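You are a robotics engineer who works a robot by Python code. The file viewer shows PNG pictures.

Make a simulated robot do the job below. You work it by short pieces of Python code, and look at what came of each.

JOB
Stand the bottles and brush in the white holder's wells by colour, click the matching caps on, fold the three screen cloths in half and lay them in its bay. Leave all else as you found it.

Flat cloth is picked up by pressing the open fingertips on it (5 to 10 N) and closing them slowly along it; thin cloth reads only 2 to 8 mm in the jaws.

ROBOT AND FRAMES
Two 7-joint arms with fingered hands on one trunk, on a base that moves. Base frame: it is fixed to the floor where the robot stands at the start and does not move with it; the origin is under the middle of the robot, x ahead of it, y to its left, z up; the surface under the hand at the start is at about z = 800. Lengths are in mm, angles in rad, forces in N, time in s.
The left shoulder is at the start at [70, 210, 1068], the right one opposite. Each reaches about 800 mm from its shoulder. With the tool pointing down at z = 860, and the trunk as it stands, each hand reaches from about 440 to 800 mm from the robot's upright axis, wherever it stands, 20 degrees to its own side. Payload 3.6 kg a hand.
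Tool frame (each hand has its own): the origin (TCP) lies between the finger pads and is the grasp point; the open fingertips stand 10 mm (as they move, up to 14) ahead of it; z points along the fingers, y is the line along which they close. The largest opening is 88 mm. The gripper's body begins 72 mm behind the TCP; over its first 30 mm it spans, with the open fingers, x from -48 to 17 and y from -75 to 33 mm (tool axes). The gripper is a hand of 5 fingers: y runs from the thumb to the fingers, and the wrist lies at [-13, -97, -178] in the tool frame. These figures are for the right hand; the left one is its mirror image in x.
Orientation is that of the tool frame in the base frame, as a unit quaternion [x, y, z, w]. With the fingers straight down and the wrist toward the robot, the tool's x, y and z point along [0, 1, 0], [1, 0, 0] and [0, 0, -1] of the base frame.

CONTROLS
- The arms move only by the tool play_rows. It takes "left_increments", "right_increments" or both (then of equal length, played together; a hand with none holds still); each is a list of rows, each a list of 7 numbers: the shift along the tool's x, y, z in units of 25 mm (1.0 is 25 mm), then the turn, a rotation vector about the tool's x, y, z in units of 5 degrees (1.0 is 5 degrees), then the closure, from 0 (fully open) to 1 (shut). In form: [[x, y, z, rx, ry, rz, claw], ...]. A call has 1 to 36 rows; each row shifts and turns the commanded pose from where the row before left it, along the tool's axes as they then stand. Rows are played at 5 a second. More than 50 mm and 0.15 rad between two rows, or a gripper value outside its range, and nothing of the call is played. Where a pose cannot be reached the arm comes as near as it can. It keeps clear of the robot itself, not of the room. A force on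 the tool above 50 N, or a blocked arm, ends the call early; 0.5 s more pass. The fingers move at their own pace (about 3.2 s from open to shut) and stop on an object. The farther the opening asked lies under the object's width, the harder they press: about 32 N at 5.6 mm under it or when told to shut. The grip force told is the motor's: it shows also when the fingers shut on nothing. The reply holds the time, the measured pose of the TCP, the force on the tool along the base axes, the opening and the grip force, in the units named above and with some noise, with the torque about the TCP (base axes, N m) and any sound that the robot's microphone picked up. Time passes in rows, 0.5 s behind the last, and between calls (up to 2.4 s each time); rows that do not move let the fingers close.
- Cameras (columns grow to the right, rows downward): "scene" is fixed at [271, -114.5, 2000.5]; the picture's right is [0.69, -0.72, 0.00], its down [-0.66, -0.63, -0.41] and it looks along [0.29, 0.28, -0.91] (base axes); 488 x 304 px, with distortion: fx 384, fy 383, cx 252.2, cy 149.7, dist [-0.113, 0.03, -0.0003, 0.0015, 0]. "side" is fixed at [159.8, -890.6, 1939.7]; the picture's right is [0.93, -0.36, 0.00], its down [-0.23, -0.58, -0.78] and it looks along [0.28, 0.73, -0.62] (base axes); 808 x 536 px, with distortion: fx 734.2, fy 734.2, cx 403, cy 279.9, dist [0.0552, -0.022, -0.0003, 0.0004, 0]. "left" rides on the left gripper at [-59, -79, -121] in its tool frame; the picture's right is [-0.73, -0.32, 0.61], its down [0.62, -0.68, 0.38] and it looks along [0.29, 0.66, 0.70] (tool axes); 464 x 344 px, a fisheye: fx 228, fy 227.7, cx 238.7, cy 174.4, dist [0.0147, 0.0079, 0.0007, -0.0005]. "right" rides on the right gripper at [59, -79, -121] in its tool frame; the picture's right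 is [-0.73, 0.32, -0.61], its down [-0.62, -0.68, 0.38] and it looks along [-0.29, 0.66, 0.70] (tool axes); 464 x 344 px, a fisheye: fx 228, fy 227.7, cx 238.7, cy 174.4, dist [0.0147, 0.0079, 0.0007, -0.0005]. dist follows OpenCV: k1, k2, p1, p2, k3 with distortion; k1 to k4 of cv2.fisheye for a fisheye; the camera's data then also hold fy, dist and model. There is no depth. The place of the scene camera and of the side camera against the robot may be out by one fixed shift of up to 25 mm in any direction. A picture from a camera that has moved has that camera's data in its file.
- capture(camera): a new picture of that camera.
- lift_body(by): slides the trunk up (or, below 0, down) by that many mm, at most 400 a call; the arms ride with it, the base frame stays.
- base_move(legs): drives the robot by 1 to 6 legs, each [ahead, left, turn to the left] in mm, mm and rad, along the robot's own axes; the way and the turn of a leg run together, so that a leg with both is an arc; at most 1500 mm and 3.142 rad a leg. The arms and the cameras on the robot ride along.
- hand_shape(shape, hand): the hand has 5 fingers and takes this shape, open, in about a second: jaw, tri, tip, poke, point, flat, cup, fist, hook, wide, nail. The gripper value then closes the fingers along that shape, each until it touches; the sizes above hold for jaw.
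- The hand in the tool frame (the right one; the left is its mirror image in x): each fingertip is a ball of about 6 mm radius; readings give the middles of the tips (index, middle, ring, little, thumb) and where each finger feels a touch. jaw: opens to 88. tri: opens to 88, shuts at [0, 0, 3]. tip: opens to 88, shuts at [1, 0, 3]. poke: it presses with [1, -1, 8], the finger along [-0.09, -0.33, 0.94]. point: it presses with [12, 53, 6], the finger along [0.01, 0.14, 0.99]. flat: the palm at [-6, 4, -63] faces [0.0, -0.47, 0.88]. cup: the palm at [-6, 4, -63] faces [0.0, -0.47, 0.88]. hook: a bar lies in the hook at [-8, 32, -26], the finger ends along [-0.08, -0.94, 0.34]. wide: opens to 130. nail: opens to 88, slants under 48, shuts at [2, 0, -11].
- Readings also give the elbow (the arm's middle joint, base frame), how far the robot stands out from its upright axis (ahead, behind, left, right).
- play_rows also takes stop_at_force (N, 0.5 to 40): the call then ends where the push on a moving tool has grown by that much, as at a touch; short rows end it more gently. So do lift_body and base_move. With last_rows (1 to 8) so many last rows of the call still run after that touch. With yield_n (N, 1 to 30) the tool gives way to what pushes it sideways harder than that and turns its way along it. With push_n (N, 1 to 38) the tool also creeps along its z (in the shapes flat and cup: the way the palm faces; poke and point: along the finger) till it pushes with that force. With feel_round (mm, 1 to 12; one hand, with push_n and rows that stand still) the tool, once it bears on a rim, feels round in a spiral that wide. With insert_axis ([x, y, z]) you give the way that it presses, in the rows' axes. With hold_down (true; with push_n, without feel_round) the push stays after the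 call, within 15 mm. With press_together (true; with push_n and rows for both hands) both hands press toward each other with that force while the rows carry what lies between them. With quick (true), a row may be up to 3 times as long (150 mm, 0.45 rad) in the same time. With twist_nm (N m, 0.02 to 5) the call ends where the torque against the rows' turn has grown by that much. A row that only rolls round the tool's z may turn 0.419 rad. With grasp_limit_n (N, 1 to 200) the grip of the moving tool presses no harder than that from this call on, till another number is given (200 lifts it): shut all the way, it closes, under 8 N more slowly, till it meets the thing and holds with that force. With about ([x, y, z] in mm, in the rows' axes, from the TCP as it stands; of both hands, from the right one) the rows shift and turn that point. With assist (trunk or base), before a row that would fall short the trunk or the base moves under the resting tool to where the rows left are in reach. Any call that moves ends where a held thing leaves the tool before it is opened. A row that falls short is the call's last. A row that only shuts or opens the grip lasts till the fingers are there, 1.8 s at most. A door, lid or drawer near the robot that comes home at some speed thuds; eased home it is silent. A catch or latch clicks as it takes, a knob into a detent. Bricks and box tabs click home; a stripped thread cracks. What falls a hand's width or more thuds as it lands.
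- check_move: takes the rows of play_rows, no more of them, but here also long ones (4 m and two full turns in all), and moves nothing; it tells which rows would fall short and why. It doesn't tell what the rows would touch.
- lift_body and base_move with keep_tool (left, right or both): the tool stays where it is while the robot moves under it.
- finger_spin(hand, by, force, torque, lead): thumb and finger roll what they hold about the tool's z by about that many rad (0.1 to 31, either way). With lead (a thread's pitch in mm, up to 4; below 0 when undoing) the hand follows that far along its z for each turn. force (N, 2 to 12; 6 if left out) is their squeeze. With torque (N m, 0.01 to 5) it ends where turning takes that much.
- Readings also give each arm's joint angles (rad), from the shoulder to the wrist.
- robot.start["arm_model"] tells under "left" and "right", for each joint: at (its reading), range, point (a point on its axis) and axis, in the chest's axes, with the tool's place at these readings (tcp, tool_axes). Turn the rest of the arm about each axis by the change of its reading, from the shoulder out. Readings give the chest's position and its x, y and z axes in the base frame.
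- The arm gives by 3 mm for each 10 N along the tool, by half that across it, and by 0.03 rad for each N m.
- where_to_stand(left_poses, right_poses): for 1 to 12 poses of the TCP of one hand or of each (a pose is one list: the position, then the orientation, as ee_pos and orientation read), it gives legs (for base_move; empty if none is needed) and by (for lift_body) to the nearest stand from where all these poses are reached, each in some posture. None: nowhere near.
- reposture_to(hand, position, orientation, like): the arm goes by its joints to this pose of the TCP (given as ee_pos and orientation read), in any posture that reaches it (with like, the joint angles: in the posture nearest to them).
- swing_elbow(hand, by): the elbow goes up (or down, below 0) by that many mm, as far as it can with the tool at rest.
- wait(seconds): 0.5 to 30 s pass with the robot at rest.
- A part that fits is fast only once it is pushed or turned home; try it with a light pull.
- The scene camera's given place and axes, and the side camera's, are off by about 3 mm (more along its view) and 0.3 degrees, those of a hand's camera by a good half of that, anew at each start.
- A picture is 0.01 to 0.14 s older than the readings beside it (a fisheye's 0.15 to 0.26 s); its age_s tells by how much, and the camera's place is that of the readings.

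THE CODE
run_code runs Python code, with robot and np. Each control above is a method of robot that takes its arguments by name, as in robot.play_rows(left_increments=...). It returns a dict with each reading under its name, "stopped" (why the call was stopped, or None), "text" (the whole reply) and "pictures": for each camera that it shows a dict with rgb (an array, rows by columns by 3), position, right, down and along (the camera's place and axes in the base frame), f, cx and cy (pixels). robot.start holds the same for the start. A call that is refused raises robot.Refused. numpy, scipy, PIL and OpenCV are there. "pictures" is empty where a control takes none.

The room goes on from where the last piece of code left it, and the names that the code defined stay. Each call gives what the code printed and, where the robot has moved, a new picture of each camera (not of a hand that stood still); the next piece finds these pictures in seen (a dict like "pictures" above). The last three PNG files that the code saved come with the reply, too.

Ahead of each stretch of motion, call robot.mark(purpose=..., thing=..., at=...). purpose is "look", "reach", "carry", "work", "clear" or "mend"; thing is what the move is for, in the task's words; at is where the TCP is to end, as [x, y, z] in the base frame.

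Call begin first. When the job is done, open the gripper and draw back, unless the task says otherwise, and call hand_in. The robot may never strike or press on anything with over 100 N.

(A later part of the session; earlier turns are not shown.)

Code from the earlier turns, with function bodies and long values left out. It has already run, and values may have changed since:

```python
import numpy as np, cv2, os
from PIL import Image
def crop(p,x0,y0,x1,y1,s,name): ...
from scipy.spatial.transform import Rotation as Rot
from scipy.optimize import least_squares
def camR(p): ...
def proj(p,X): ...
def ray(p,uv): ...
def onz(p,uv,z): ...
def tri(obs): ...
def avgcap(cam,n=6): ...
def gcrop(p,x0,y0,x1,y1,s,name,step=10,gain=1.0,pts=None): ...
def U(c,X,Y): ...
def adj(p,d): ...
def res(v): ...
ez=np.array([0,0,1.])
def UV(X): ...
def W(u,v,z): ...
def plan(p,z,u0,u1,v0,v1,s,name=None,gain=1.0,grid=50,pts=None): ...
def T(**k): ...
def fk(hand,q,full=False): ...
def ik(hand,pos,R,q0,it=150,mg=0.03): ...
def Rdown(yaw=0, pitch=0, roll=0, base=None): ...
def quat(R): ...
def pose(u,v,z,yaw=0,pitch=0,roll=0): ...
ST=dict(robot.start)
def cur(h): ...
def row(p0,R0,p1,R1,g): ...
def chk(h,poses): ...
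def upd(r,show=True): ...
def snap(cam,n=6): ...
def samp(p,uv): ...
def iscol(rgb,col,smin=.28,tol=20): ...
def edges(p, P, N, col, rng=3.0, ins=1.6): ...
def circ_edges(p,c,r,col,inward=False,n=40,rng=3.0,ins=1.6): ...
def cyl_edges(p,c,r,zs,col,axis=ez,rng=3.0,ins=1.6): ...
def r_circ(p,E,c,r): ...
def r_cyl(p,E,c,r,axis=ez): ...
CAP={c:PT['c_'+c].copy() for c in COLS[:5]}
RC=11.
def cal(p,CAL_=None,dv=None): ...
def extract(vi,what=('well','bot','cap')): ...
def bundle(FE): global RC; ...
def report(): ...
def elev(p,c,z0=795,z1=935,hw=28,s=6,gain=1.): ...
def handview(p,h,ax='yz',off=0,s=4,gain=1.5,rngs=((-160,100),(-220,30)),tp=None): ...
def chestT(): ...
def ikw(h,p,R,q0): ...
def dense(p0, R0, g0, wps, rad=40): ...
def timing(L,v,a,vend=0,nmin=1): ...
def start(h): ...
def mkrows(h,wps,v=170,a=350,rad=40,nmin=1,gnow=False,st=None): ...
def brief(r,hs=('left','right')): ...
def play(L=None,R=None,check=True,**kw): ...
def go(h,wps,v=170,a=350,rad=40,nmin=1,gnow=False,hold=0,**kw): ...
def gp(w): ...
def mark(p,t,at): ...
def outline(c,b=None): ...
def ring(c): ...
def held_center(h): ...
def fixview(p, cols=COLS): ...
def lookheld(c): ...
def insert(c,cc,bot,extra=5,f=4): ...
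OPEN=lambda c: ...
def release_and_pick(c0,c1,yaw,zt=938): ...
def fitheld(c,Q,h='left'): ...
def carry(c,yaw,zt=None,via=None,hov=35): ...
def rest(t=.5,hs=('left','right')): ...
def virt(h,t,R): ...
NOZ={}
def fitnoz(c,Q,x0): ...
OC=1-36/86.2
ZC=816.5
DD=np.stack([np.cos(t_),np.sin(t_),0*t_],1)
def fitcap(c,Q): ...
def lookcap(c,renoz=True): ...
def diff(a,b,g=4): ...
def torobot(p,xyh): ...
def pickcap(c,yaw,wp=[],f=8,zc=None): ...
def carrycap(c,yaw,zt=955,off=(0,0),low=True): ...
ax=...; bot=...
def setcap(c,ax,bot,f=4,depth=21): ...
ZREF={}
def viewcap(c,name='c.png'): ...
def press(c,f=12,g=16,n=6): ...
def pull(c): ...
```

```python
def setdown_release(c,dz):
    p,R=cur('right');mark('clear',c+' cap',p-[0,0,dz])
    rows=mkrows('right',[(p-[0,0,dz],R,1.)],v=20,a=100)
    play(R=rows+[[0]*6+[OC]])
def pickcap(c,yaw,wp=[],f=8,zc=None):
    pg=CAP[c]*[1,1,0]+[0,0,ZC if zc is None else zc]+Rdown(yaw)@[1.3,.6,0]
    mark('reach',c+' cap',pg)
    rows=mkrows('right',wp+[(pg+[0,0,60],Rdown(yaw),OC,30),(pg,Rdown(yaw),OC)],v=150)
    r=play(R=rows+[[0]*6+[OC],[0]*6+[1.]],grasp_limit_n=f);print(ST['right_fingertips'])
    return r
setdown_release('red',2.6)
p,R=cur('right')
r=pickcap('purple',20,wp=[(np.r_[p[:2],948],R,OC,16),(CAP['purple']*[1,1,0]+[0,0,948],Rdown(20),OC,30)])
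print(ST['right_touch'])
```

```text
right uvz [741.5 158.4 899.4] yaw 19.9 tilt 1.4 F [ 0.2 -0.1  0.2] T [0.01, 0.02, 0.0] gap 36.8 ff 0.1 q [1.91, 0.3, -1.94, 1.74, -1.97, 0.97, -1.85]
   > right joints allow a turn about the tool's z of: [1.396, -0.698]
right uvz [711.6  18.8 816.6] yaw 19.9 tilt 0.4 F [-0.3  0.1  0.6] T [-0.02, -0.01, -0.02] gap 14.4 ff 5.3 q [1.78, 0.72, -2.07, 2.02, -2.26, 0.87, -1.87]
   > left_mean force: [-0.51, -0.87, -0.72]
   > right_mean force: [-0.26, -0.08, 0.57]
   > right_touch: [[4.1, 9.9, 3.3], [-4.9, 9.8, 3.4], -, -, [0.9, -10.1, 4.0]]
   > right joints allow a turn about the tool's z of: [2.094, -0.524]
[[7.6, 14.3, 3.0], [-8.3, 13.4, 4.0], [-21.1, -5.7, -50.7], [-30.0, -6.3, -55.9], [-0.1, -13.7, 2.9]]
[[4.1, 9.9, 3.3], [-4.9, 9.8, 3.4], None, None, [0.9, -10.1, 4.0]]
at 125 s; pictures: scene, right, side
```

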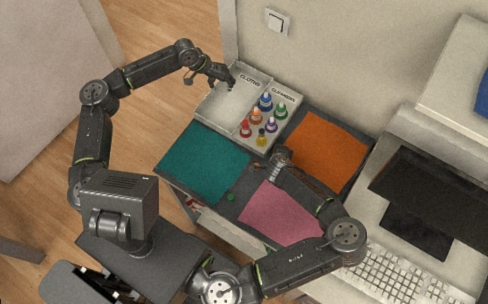

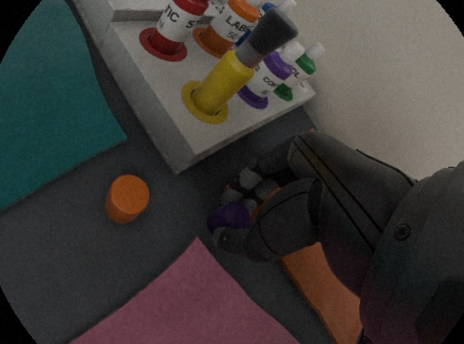

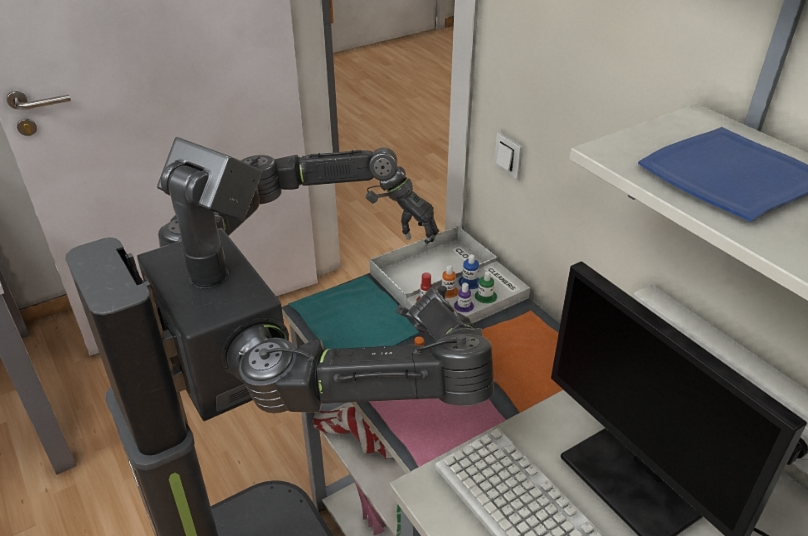

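```python
def carrycap(c,yaw,zt=952,off=(.5,.3),rad=35):
    p,R=cur('right');R1=Rdown(yaw);tp=NOZ[c]+[0,0,14+7]-R1@[off[0],off[1],0]
    mark('carry',c+' cap',NOZ[c]+[0,0,-3])
    d=tp-p;d[2]=0;L=np.linalg.norm(d);d/=L
    wp=([(p+[0,0,35],R,1.,20)] if L>170 else [])+[(np.r_[(p+d*max(0,L-170))[:2],zt],R1,1.,rad),(np.r_[tp[:2],zt],R1,1.,16),(tp,R1,1.)]
    r=go('right',wp,v=150,a=280);rest(hs=('right',));print(ST['right_fingertips']);return r
r=carrycap('purple',20)
if not r['stopped']: cc,ax,bot,Q=lookcap('purple')
```

```text
right uvz [804.7  97.3 918.6] yaw 20.4 tilt 0.3 F [-0.1  0.1  0.3] T [-0.03, 0.02, -0.03] gap 13.2 ff 5.8 q [1.89, 0.4, -1.92, 1.53, -1.77, 0.9, -2.23]
   > right_touch: [[5.6, 9.0, 3.1], [-5.0, 9.5, 4.0], -, -, [0.1, -10.3, 3.0]]
   > right joints allow a turn about the tool's z of: [1.396, -0.349]
right uvz [804.5  97.1 918.7] yaw 20.4 tilt 0.3 F [-0.2  0.2 -0.5] T [-0.01, -0.03, -0.04] gap 13.2 ff 5.1 q [1.89, 0.4, -1.92, 1.53, -1.77, 0.9, -2.23]
   > left_mean force: [-0.37, -0.97, -1.29]
   > right_mean force: [-0.16, 0.22, -0.01]
   > right_touch: [[5.3, 9.5, 2.7], [-5.6, 9.0, 4.2], -, -, [0.9, -9.6, 2.7]]
[[8.1, 12.6, 3.2], [-6.7, 11.6, 3.1], [-21.3, -3.7, -55.3], [-31.0, -4.3, -59.1], [-1.8, -15.1, 3.0]]
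dv [array([ 0. , -0.1,  0.6, -1.7,  0.8,  1.7]), array([-0.2,  0.2, -0.2, -0.4,  0. , -1.1])]
cap off [ 0.7 -1.2 -1.6] tilt [1.7 0.6] n [37, 51] bottom-nozzle [-0.7 -2.3  5.5]
at 129 s; pictures: scene, right, side, c.png
```

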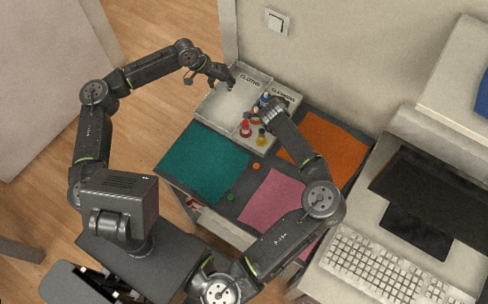

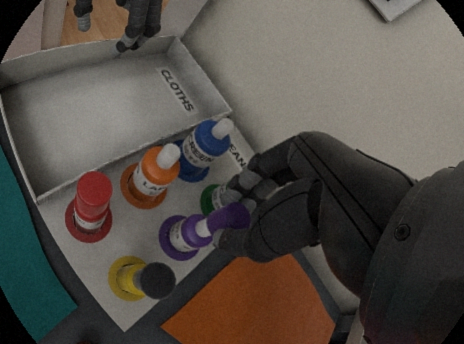

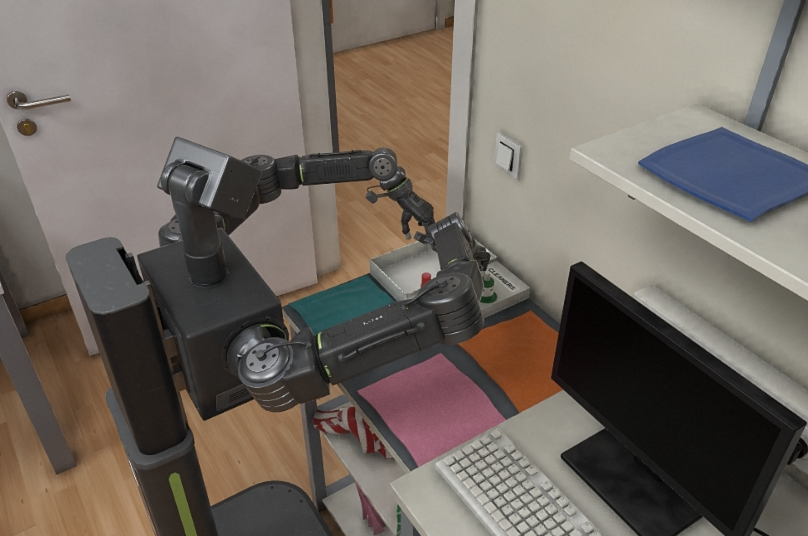

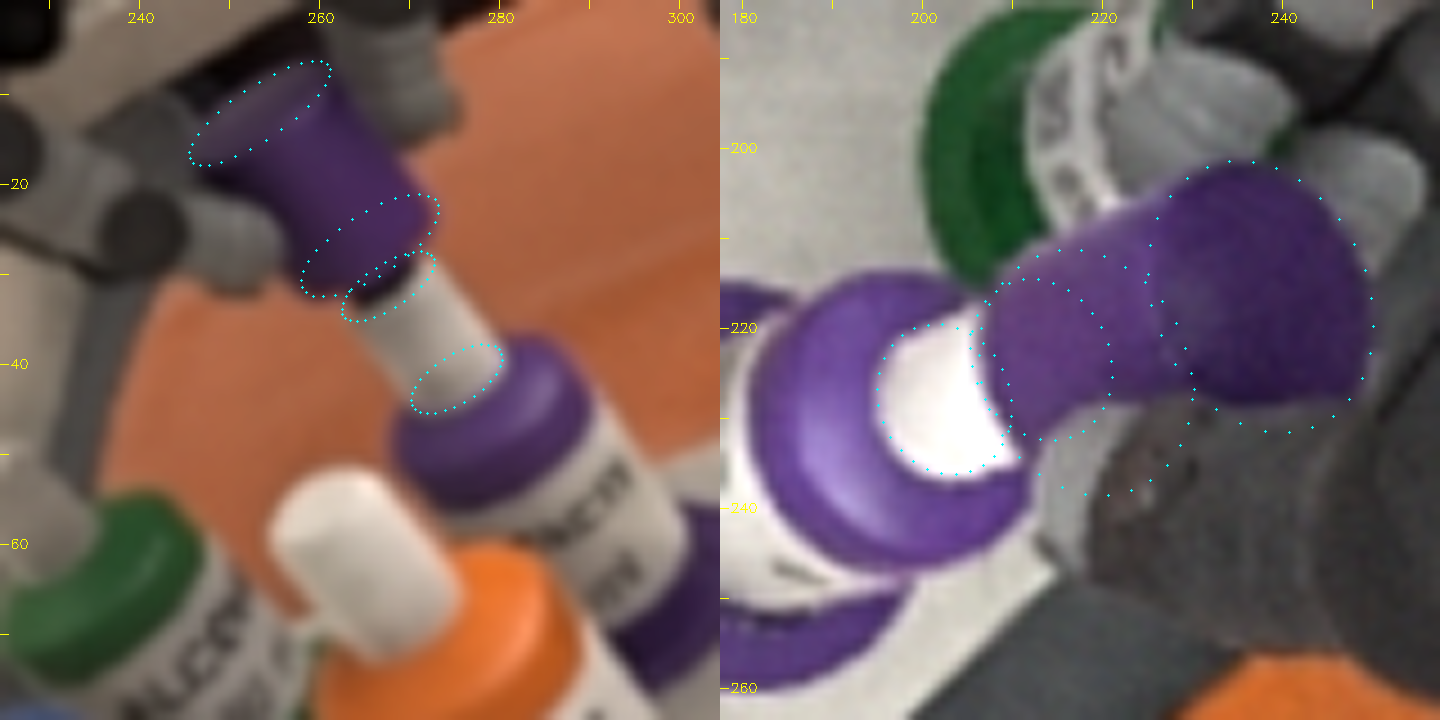

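```python
def finishcap(c,ax,bot):
    r=setcap(c,ax,bot)
    d=cur('right')[0][2]-ZREF[c]
    if d>-13: print('not down');viewcap(c);return False
    r=press(c)
    if 'snap' not in r['text'] and 'click' not in r['text']: print('no snap');viewcap(c);return False
    p,R=cur('right');mark('work',c+' cap',p+[0,0,6])
    go('right',[(p+[0,0,11],R,1.)],v=25,a=100,grasp_limit_n=10);rest(hs=('right',));print('rise',(cur('right')[0]-p)[2].round(1),ST['right_fingertips'])
    viewcap(c);return True
ok=finishcap('purple',ax,bot)
```

```text
STOPPED: stopped in row 12 (right hand): the force on the tool changed by as much as was asked; the commanded pose now lies on the row's line, as far along as the tool got
right uvz [805.1  99.5 896.1] yaw 20.4 tilt 1.3 F [-0.4 -0.8  1.7] T [0.06, 0.02, 0.04] gap 14.7 ff 7.2 q [1.87, 0.39, -1.97, 1.55, -1.85, 0.84, -2.15]
   > right_touch: [[4.1, 9.9, 3.3], [-5.4, 10.3, 3.0], -, -, [-0.6, -10.9, 2.9]]
   > right joints allow a turn about the tool's z of: [1.571, -0.349]
   > stopped in row 12 (right hand): the force on the tool changed by as much as was asked; the commanded pose now lies on the row's line, as far along as the tool got
cap bottom vs nozzle top -17.2 [[7.0, 13.7, 2.5], [-8.1, 11.7, 2.0], [-21.3, -3.7, -55.3], [-31.0, -4.3, -59.1], [0.8, -14.3, 2.9]]
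right uvz [804.9  99.3 893.7] yaw 20.3 tilt 1.6 F [-0.1 -1.1 10.4] T [0.02, 0.01, 0.04] gap 13.4 ff 16.2 q [1.86, 0.39, -1.98, 1.55, -1.86, 0.84, -2.14]
   > left_mean force: [-0.4, -0.66, -0.89]
   > right_mean force: [0.4, -1.15, 7.72]
   > right_touch: [[4.6, 9.9, 3.0], [-5.5, 10.4, 6.0], -, -, [0.0, -10.6, 2.8]]
   > right joints allow a turn about the tool's z of: [1.571, -0.349]
   > heard: snap
depth -19.6 [[6.3, 11.7, 3.0], [-8.1, 11.7, 2.0], [-21.3, -3.7, -55.3], [-31.0, -4.3, -59.1], [-1.5, -13.0, 1.8]]
right uvz [805.1  99.  899.3] yaw 20.4 tilt 1.3 F [-0.1 -0.4 -0.5] T [0.04, 0.0, 0.0] gap 13.6 ff 6.5 q [1.87, 0.4, -1.97, 1.56, -1.84, 0.85, -2.16]
   > right_touch: [[5.1, 10.0, 2.6], [-4.8, 10.6, 4.7], -, -, [0.1, -9.9, 3.4]]
   > right joints allow a turn about the tool's z of: [1.571, -0.349]
right uvz [805.1  98.8 899.5] yaw 20.4 tilt 1.4 F [ 0.  -0.3 -0.9] T [0.06, -0.02, 0.01] gap 13.6 ff 7.2 q [1.87, 0.4, -1.97, 1.56, -1.84, 0.85, -2.16]
   > left_mean force: [-0.66, -1.1, -0.78]
   > right_mean force: [0.11, -0.22, -0.43]
   > right_touch: [[5.5, 10.1, 2.6], [-3.8, 9.8, 3.6], -, -, [0.1, -10.4, 2.6]]
rise 5.8 [[7.8, 12.6, 2.3], [-7.0, 11.7, 2.8], [-21.3, -3.7, -55.3], [-31.0, -4.3, -59.1], [-1.0, -14.7, 2.7]]
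at 136 s; pictures: scene, right, side, c.png
```

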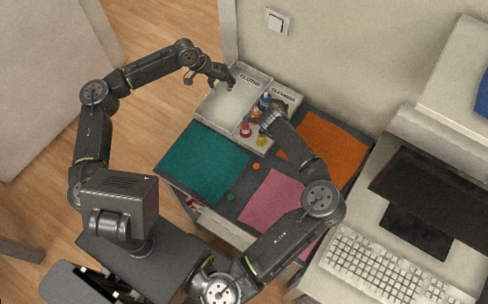

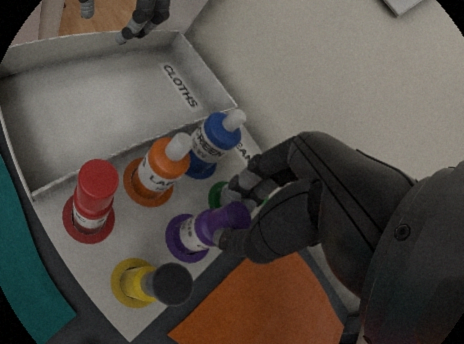

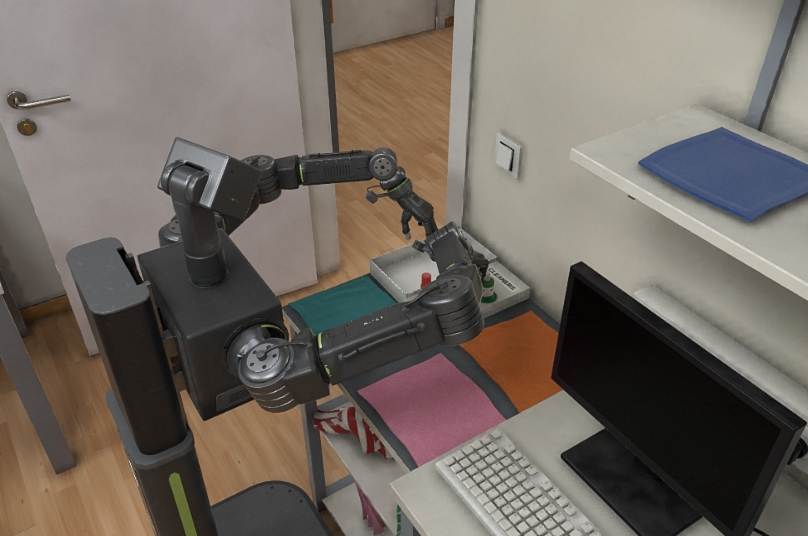

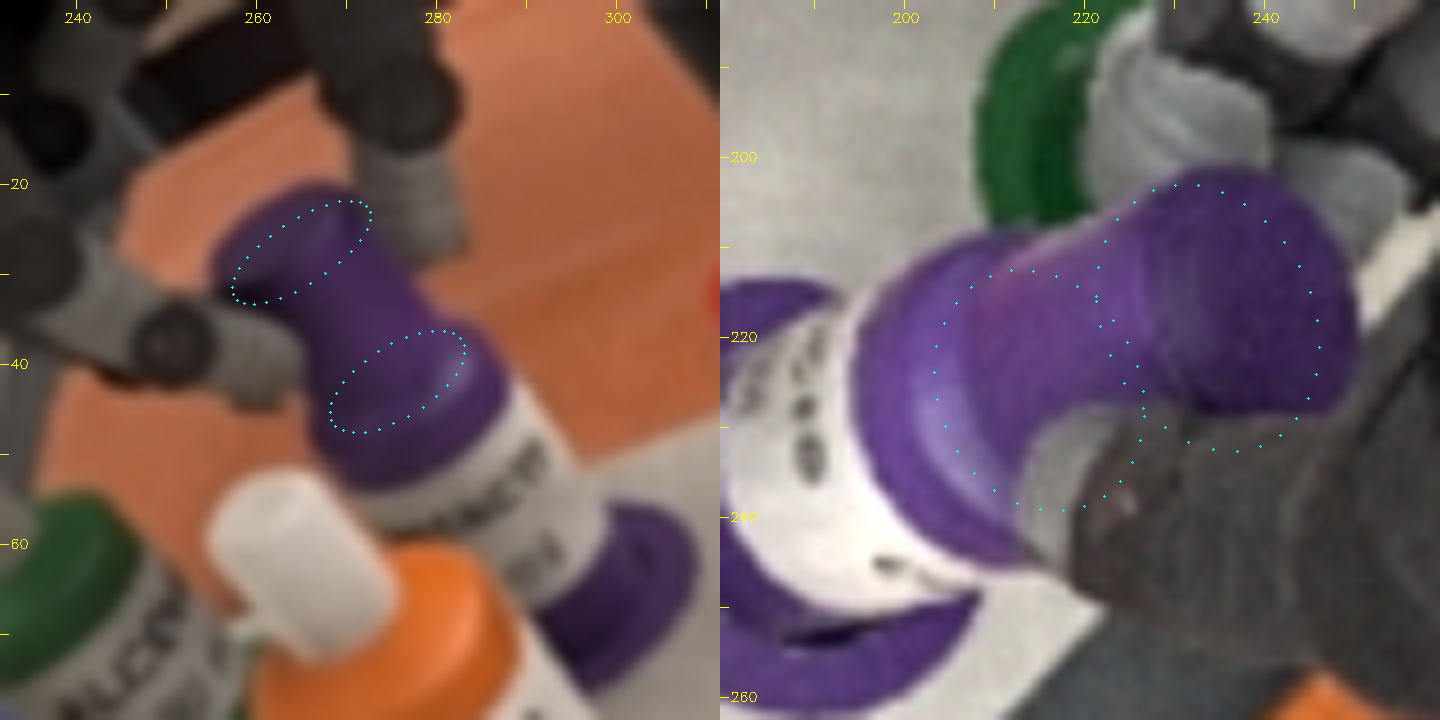

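```python
setdown_release('purple',4.2)
p,R=cur('right')
r=pickcap('orange',20,wp=[(np.r_[p[:2],948],R,OC,16),(CAP['orange']*[1,1,0]+[0,0,948],Rdown(20),OC,30)])
assert 11<ST['right_finger_gap']<17 and all(ST['right_touch'][i] is not None for i in(0,1,4))
r=carrycap('orange',20,zt=956,rad=25)
if not r['stopped']: cc,ax,bot,Q=lookcap('orange')
```

```text
right uvz [804.9  98.9 895.4] yaw 20.4 tilt 1.4 F [ 0.4 -1.   0.1] T [0.11, 0.05, 0.09] gap 35.8 ff 0.0 q [1.87, 0.4, -1.97, 1.56, -1.85, 0.84, -2.15]
   > right joints allow a turn about the tool's z of: [1.571, -0.349]
right uvz [659.9  68.6 816.9] yaw 19.7 tilt 0.3 F [ 0.3 -0.4 -0.1] T [0.09, -0.03, 0.07] gap 14.0 ff 6.0 q [1.81, 0.6, -2.09, 2.17, -2.35, 1.0, -1.6]
   > left_mean force: [-0.42, -0.91, -1.14]
   > right_mean force: [0.0, -0.19, 0.22]
   > right_touch: [[4.7, 9.6, 2.5], [-4.7, 10.4, 3.7], -, -, [1.1, -9.9, 4.0]]
   > right joints allow a turn about the tool's z of: [2.269, -0.698]
[[7.3, 13.7, 3.0], [-6.0, 12.7, 3.6], [-20.8, -6.4, -50.5], [-30.5, -6.5, -55.3], [0.4, -14.1, 2.6]]
right uvz [805.2 159.7 928. ] yaw 19.9 tilt 0.5 F [ 0.2 -0.5  0.6] T [0.03, 0.05, 0.07] gap 14.8 ff 8.5 q [1.9, 0.22, -1.92, 1.4, -1.72, 0.93, -2.18]
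   > right_touch: [[5.9, 10.4, 3.0], [-4.4, 9.1, 4.0], -, -, [1.5, -10.3, 2.8]]
   > right joints allow a turn about the tool's z of: [1.222, -0.524]
right uvz [805.2 159.6 928. ] yaw 19.7 tilt 0.5 F [-0.1 -0.6  0.3] T [0.05, -0.0, 0.05] gap 14.8 ff 7.9 q [1.9, 0.22, -1.92, 1.4, -1.72, 0.93, -2.18]
   > left_mean force: [-0.45, -1.07, -1.01]
   > right_mean force: [0.32, -0.53, 0.55]
   > right_touch: [[5.8, 9.8, 2.5], [-4.1, 9.0, 3.9], -, -, [0.9, -10.3, 3.1]]
[[6.1, 14.4, 3.6], [-7.7, 11.3, 2.6], [-21.3, -4.0, -54.5], [-30.6, -3.7, -59.2], [0.4, -14.1, 2.6]]
dv [array([ 0. , -0.1,  0.8, -1.2, -0. ,  1.5]), array([-0. , -0. , -0.4, -1. ,  0.2, -0.4])]
cap off [ 1.  -0.4 -1.4] tilt [3.2 0.3] n [66, 47] bottom-nozzle [-0.6 -0.9  5.1]
at 148 s; pictures: scene, right, side, c.png
```

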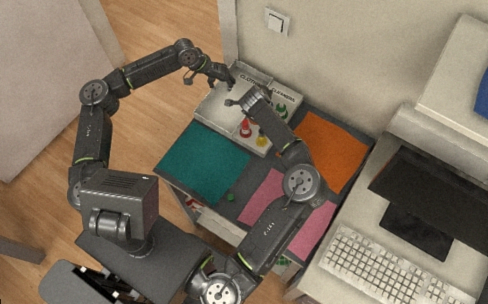

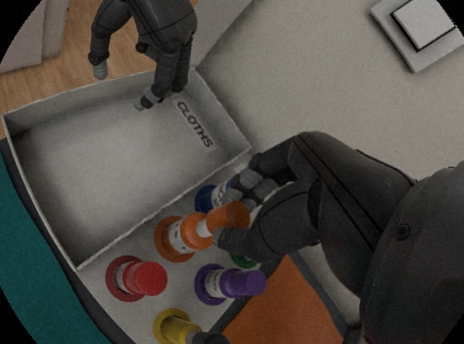

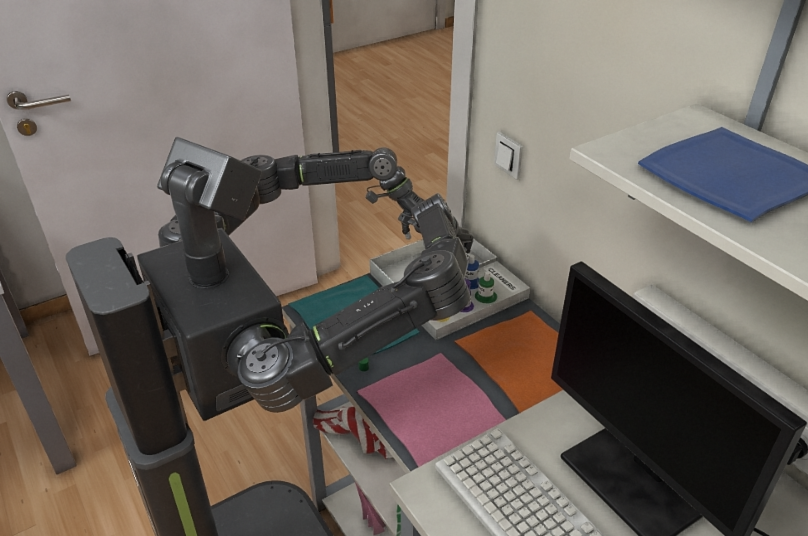

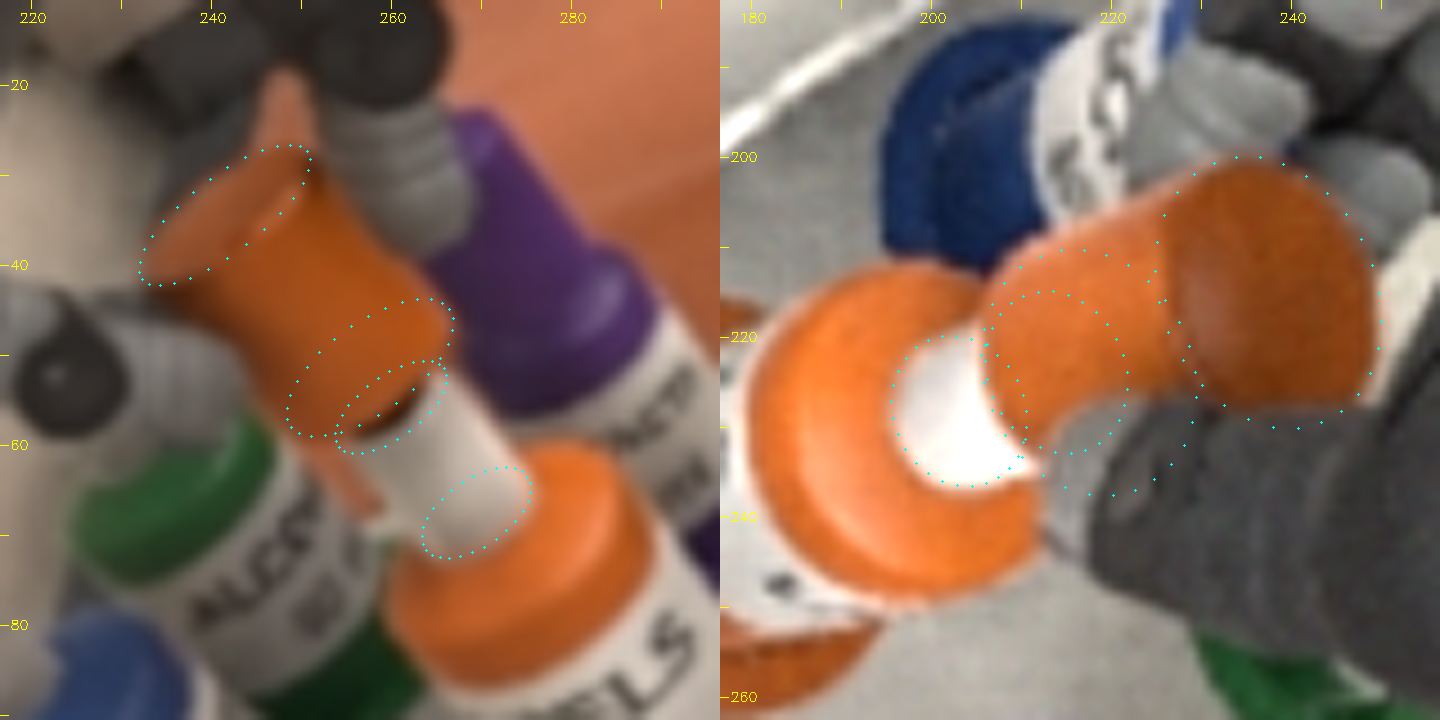

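```python
ok=finishcap('orange',ax,bot)
```

```text
STOPPED: stopped in row 14 (right hand): the force on the tool changed by as much as was asked; the commanded pose now lies on the row's line, as far along as the tool got
right uvz [805.3 160.6 906.2] yaw 19.9 tilt 2.2 F [ 0.2 -0.5  1. ] T [0.04, 0.03, 0.01] gap 15.4 ff 8.2 q [1.87, 0.22, -1.95, 1.45, -1.84, 0.88, -2.08]
   > right_touch: [[6.3, 9.7, 2.7], [-4.5, 9.4, 4.0], -, -, [0.9, -9.3, 3.3]]
   > right joints allow a turn about the tool's z of: [1.222, -0.524]
   > stopped in row 14 (right hand): the force on the tool changed by as much as was asked; the commanded pose now lies on the row's line, as far along as the tool got
cap bottom vs nozzle top -16.7 [[6.1, 14.4, 3.6], [-7.7, 11.3, 2.6], [-21.3, -4.0, -54.5], [-30.6, -3.7, -59.2], [0.4, -14.1, 2.6]]
right uvz [805.4 160.4 903.6] yaw 19.9 tilt 2.5 F [-0.1 -0.8 12.4] T [-0.01, 0.0, -0.01] gap 14.4 ff 15.6 q [1.87, 0.22, -1.96, 1.44, -1.86, 0.87, -2.07]
   > left_mean force: [-0.39, -0.87, -0.95]
   > right_mean force: [0.23, -0.57, 8.48]
   > right_touch: [[6.2, 10.0, 2.9], [-3.7, 8.6, 5.9], -, -, [1.1, -10.6, 3.1]]
   > right joints allow a turn about the tool's z of: [1.222, -0.524]
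   > heard: snap
depth -19.3 [[7.8, 12.8, 3.7], [-7.4, 11.9, 1.8], [-21.3, -4.0, -54.5], [-30.6, -3.7, -59.2], [-0.2, -13.6, 1.9]]
right uvz [805.4 161.  907.7] yaw 19.9 tilt 2.1 F [ 0.   0.  -1.5] T [0.03, 0.01, 0.0] gap 14.4 ff 6.7 q [1.87, 0.22, -1.95, 1.44, -1.84, 0.89, -2.08]
   > right_touch: [[4.7, 10.1, 2.8], [-6.2, 9.7, 2.2], -, -, [0.1, -10.1, 2.7]]
   > right joints allow a turn about the tool's z of: [1.222, -0.524]
right uvz [805.6 160.9 907.8] yaw 19.9 tilt 2.1 F [ 0.1 -0.5 -1.4] T [0.08, 0.05, 0.03] gap 14.4 ff 6.8 q [1.87, 0.22, -1.95, 1.44, -1.84, 0.89, -2.08]
   > left_mean force: [-0.21, -0.76, -0.93]
   > right_mean force: [0.16, -0.29, -1.33]
   > right_touch: [[5.4, 10.0, 3.8], [-4.6, 8.9, 3.4], -, -, [0.7, -10.9, 3.1]]
rise 4.2 [[6.4, 14.2, 2.9], [-7.1, 11.9, 2.3], [-21.3, -4.0, -54.5], [-30.6, -3.7, -59.2], [1.0, -14.7, 2.9]]
at 155 s; pictures: scene, right, side, c.png
```

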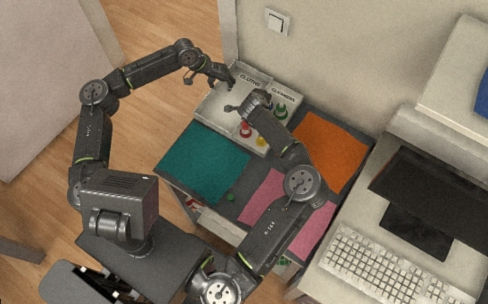

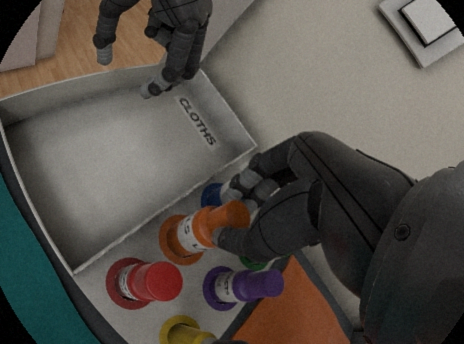

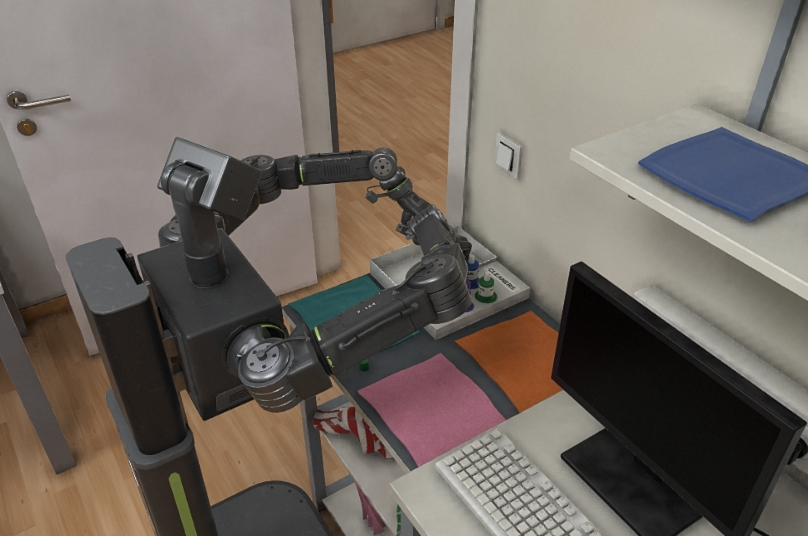

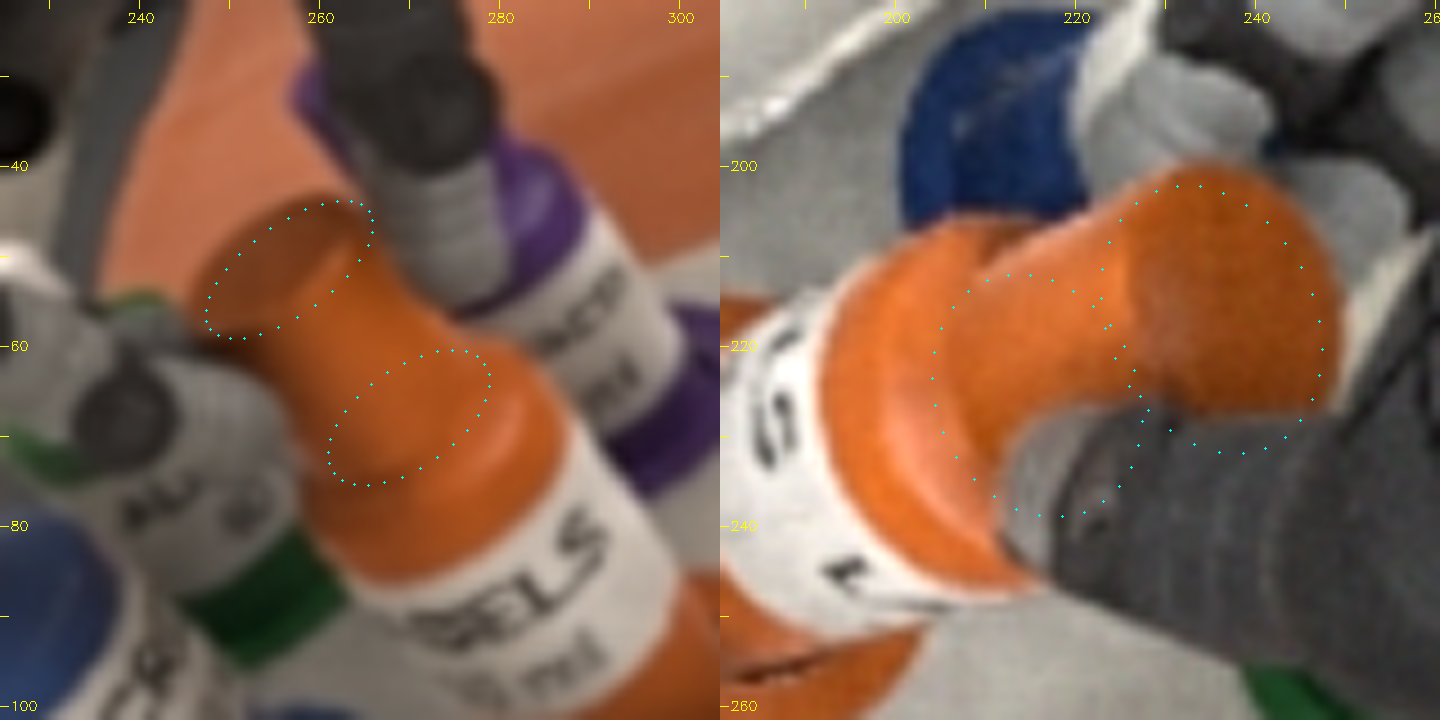

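```python
p,R=cur('right');G=CAP['green']*[1,1,0]
for yaw in(0,10,20,35,50,65):
    print(yaw,chk('right',[(np.r_[p[:2],950],R),(W(660,110,940),Rdown((20+yaw)/2)),(G+[0,0,880],Rdown(yaw)),(G+[0,0,816],Rdown(yaw))]).split('\n')[0])
```

```text
0 right hand would fall short: row 3, 4 (row 3: joint 4 at its end (1 is at the shoulder); short by 26.0 mm and 0.035 rad; the last pose is in reach with the trunk moved by 50.0 mm; with assist the robot looks for a place from which the rows are in reach)
10 right hand would fall short: row 3, 4 (row 3: joint 4 at its end (1 is at the shoulder); short by 34.0 mm and 0.017 rad; the last pose is in reach with the trunk moved by 50.0 mm; with assist the robot looks for a place from which the rows are in reach)
20 right hand would fall short: row 3, 4 (row 3: joint 4 at its end (1 is at the shoulder); short by 37.0 mm and 0.0 rad; the last pose is in reach with the trunk moved by 50.0 mm; with assist the robot looks for a place from which the rows are in reach)
35 right hand would fall short: row 3, 4 (row 3: joint 4 at its end (1 is at the shoulder); short by 35.0 mm and 0.035 rad; the last pose is in reach with the trunk moved by 50.0 mm; with assist the robot looks for a place from which the rows are in reach)
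50 right hand would fall short: row 3, 4 (row 3: joint 4 at its end (1 is at the shoulder); short by 24.0 mm and 0.035 rad; the last pose is in reach with the trunk moved by 50.0 mm; with assist the robot looks for a place from which the rows are in reach)
65 every row is in reach
at 155 s; pictures: scene, side
```

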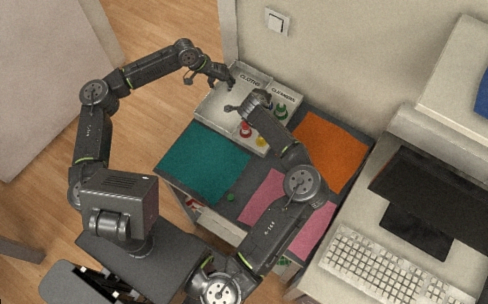

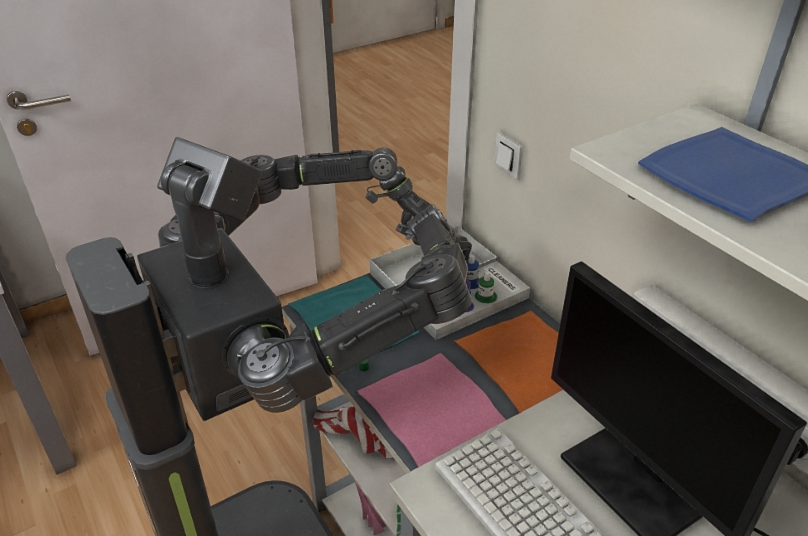

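```python
setdown_release('orange',3.0)
p,R=cur('right');mark('reach','green cap',G+[0,0,ZC])
go('right',[(np.r_[p[:2],952],R,OC,16),(W(690,122,950),Rdown(40),OC,70),(G+[0,0,885],Rdown(68),OC,25),(G+[0,0,852],Rdown(68),OC)],v=160)
rest(hs=('right',))
def refit_cap(c,q):
    x=np.zeros(2)
    for it in range(2):
        C=CAP[c]+[x[0],x[1],0]
        E=circ_edges(q,C,RC,c,rng=4);X=onz(q,E,C[2])-C;w=C-q['position'];w[2]=0;E=E[(X@w)/np.linalg.norm(X,axis=1)/np.linalg.norm(w)>0.05]
        E2=cyl_edges(q,C,RC,np.arange(-20,-2,2.),c,rng=4)
        x=least_squares(lambda d:np.r_[r_circ(q,E,CAP[c]+[d[0],d[1],0],RC),r_cyl(q,E2,CAP[c]+[d[0],d[1],0],RC)],x,loss='soft_l1',f_scale=.3).x
    print('cap shift uv',UV(np.r_[x,0]),len(E),len(E2));return CAP[c]+[x[0],x[1],0]
q=cal(snap('right',4));Cg=refit_cap('green',q)
gcrop(q,140,150,280,290,7,'a.png',gain=2,pts=proj(q,np.vstack([Cg+RC*DD,Cg+RC*DD-[0,0,23.5]])))
```

```text
right uvz [805.7 160.2 905.5] yaw 19.9 tilt 2.3 F [ 0.   0.  -0.8] T [0.02, -0.05, -0.03] gap 37.5 ff 0.1 q [1.87, 0.22, -1.95, 1.45, -1.85, 0.88, -2.08]
   > right joints allow a turn about the tool's z of: [1.222, -0.524]
right uvz [524.5  78.2 851.8] yaw 68.2 tilt 0.2 F [ 2.5 -1.4  0. ] T [0.21, 0.25, 0.17] gap 37.2 ff 0.0 q [1.85, 0.82, -2.02, 2.5, -2.06, 0.72, -2.47]
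   > right joints allow a turn about the tool's z of: [0.0, -0.175]
right uvz [524.6  78.1 851.7] yaw 68.2 tilt 0.2 F [ 2.3 -1.2 -0.1] T [0.21, 0.23, 0.16] gap 37.2 ff 0.1 q [1.85, 0.82, -2.02, 2.5, -2.06, 0.72, -2.47]
   > left_mean force: [-0.46, -0.81, -0.96]
   > right_mean force: [2.53, -0.81, 0.24]
cap shift uv [0.4 0.  0. ] 19 17
at 161 s; pictures: scene, right, side, a.png
```

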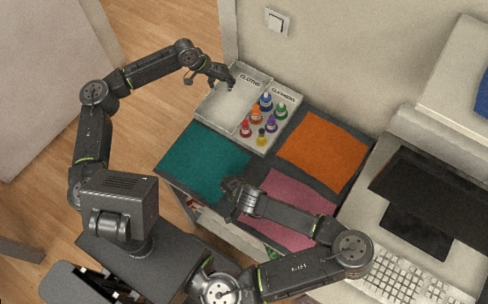

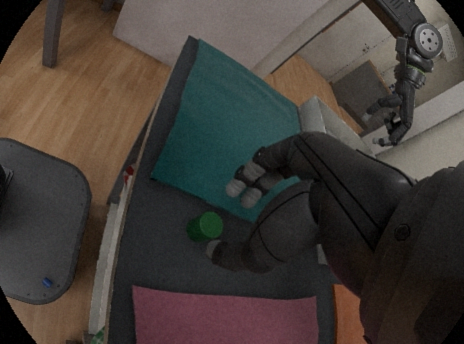

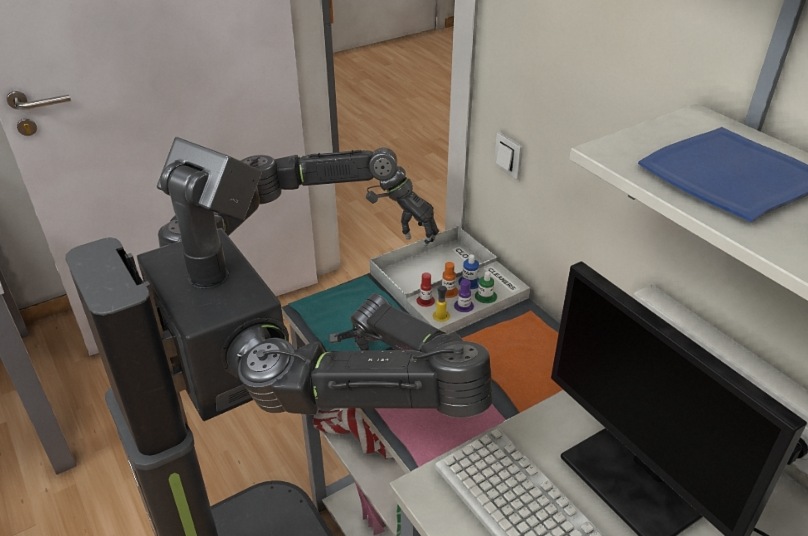

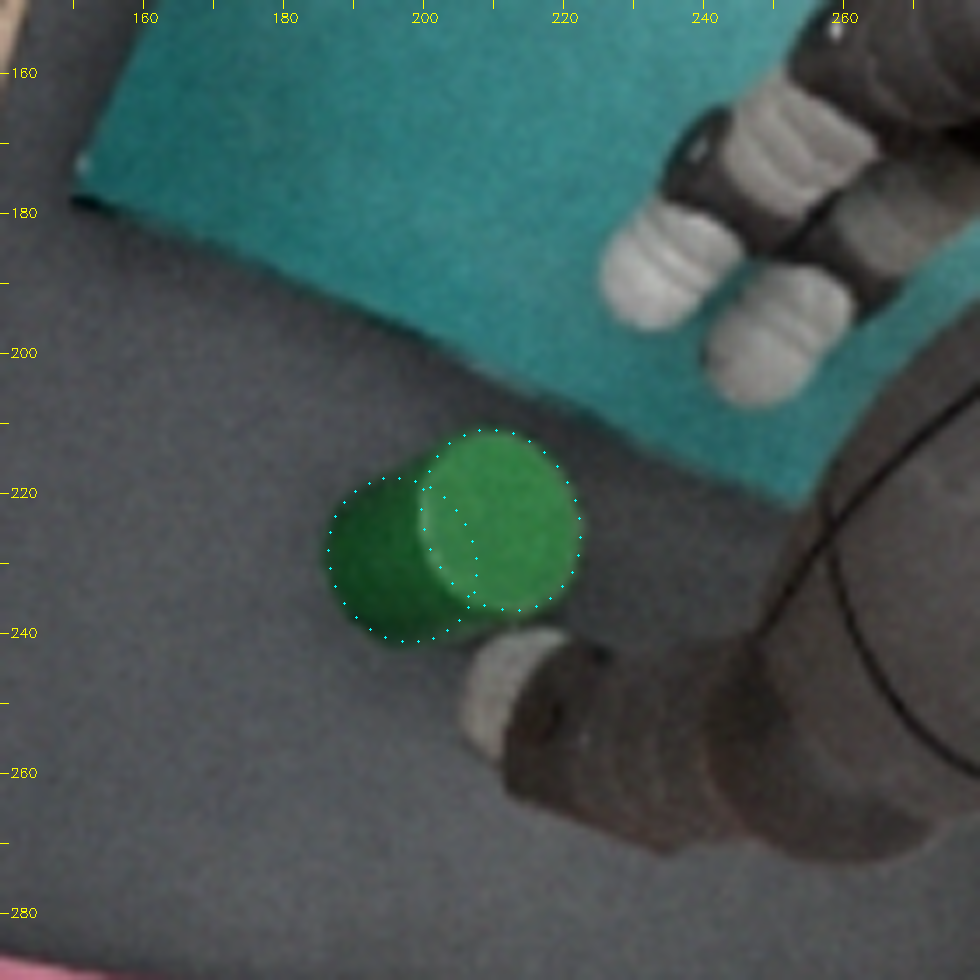

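```python
A7=snap('right',10)
CAP['green']=Cg;pg=Cg*[1,1,0]+[0,0,ZC]+Rdown(68)@[.8,.6,0]
mark('reach','green cap',pg)
rows=mkrows('right',[(pg,Rdown(68),OC)],v=80)
r=play(R=rows+[[0]*6+[OC],[0]*6+[1.]],grasp_limit_n=8);print(ST['right_fingertips'])
assert 11<ST['right_finger_gap']<17 and all(ST['right_touch'][i] is not None for i in(0,1,4))
p,R=cur('right');c='green';R1=Rdown(18);tp=NOZ[c]+[0,0,21]-R1@[0,0,0]
mark('carry','green cap',NOZ[c]+[0,0,-3])
r=go('right',[(p+[0,0,35],R,1.,25),(W(660,86,955),Rdown(35),1.,60),(np.r_[tp[:2],955],R1,1.,16),(tp,R1,1.)],v=150,a=280);rest(hs=('right',));print(ST['right_fingertips'])
if not r['stopped']: cc,ax,bot,Q=lookcap('green')
```

```text
right uvz [524.2  80.3 816.4] yaw 67.8 tilt 0.2 F [ 1.6 -1.6  0.2] T [0.24, 0.17, 0.11] gap 15.5 ff 6.3 q [1.72, 0.8, -2.04, 2.47, -2.23, 0.73, -2.41]
   > left_mean force: [-0.29, -0.74, -1.15]
   > right_mean force: [2.04, -1.07, 0.4]
   > right_touch: [[5.5, 7.9, 3.4], [-5.3, 6.4, 3.3], -, -, [0.6, -11.3, 1.6]]
   > right joints allow a turn about the tool's z of: [0.175, -0.349]
[[7.2, 11.5, 2.5], [-7.6, 10.9, 2.7], [-20.7, -6.2, -50.9], [-30.3, -7.8, -56.5], [0.1, -15.8, 2.3]]
right uvz [868.2 100.  923.2] yaw 18.2 tilt 0.1 F [-0.3 -0.  -0.3] T [-0.0, -0.05, -0.01] gap 14.1 ff 8.4 q [1.8, 0.26, -1.86, 1.16, -1.67, 0.91, -2.46]
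   > right_touch: [[7.4, 7.6, 3.0], [-4.9, 7.6, 3.0], -, -, [1.2, -10.6, 1.9]]
   > right joints allow a turn about the tool's z of: [1.222, -0.175]
right uvz [868.2  99.9 923.1] yaw 18.2 tilt 0.1 F [-0.1 -0.2 -0.1] T [0.02, -0.02, -0.01] gap 14.1 ff 7.9 q [1.8, 0.26, -1.86, 1.16, -1.67, 0.91, -2.46]
   > left_mean force: [-0.36, -0.88, -1.04]
   > right_mean force: [-0.01, -0.29, -0.11]
   > right_touch: [[7.2, 7.8, 3.8], [-4.9, 6.9, 3.0], -, -, [0.9, -11.6, 2.0]]
[[7.9, 12.0, 4.3], [-7.6, 10.9, 2.7], [-21.7, -4.3, -54.5], [-31.1, -4.6, -59.2], [0.1, -15.8, 2.3]]
dv [array([ 0. ,  0. ,  0.7, -1.8,  0.7,  1.9]), array([-0.2,  0.2, -0.2,  0.2,  0.6, -1.2])]
cap off [ 0.1 -0.4 -2.2] tilt [ 3.9 -0. ] n [40, 54] bottom-nozzle [-1.6  0.8  4.4]
at 169 s; pictures: scene, right, side, c.png
```

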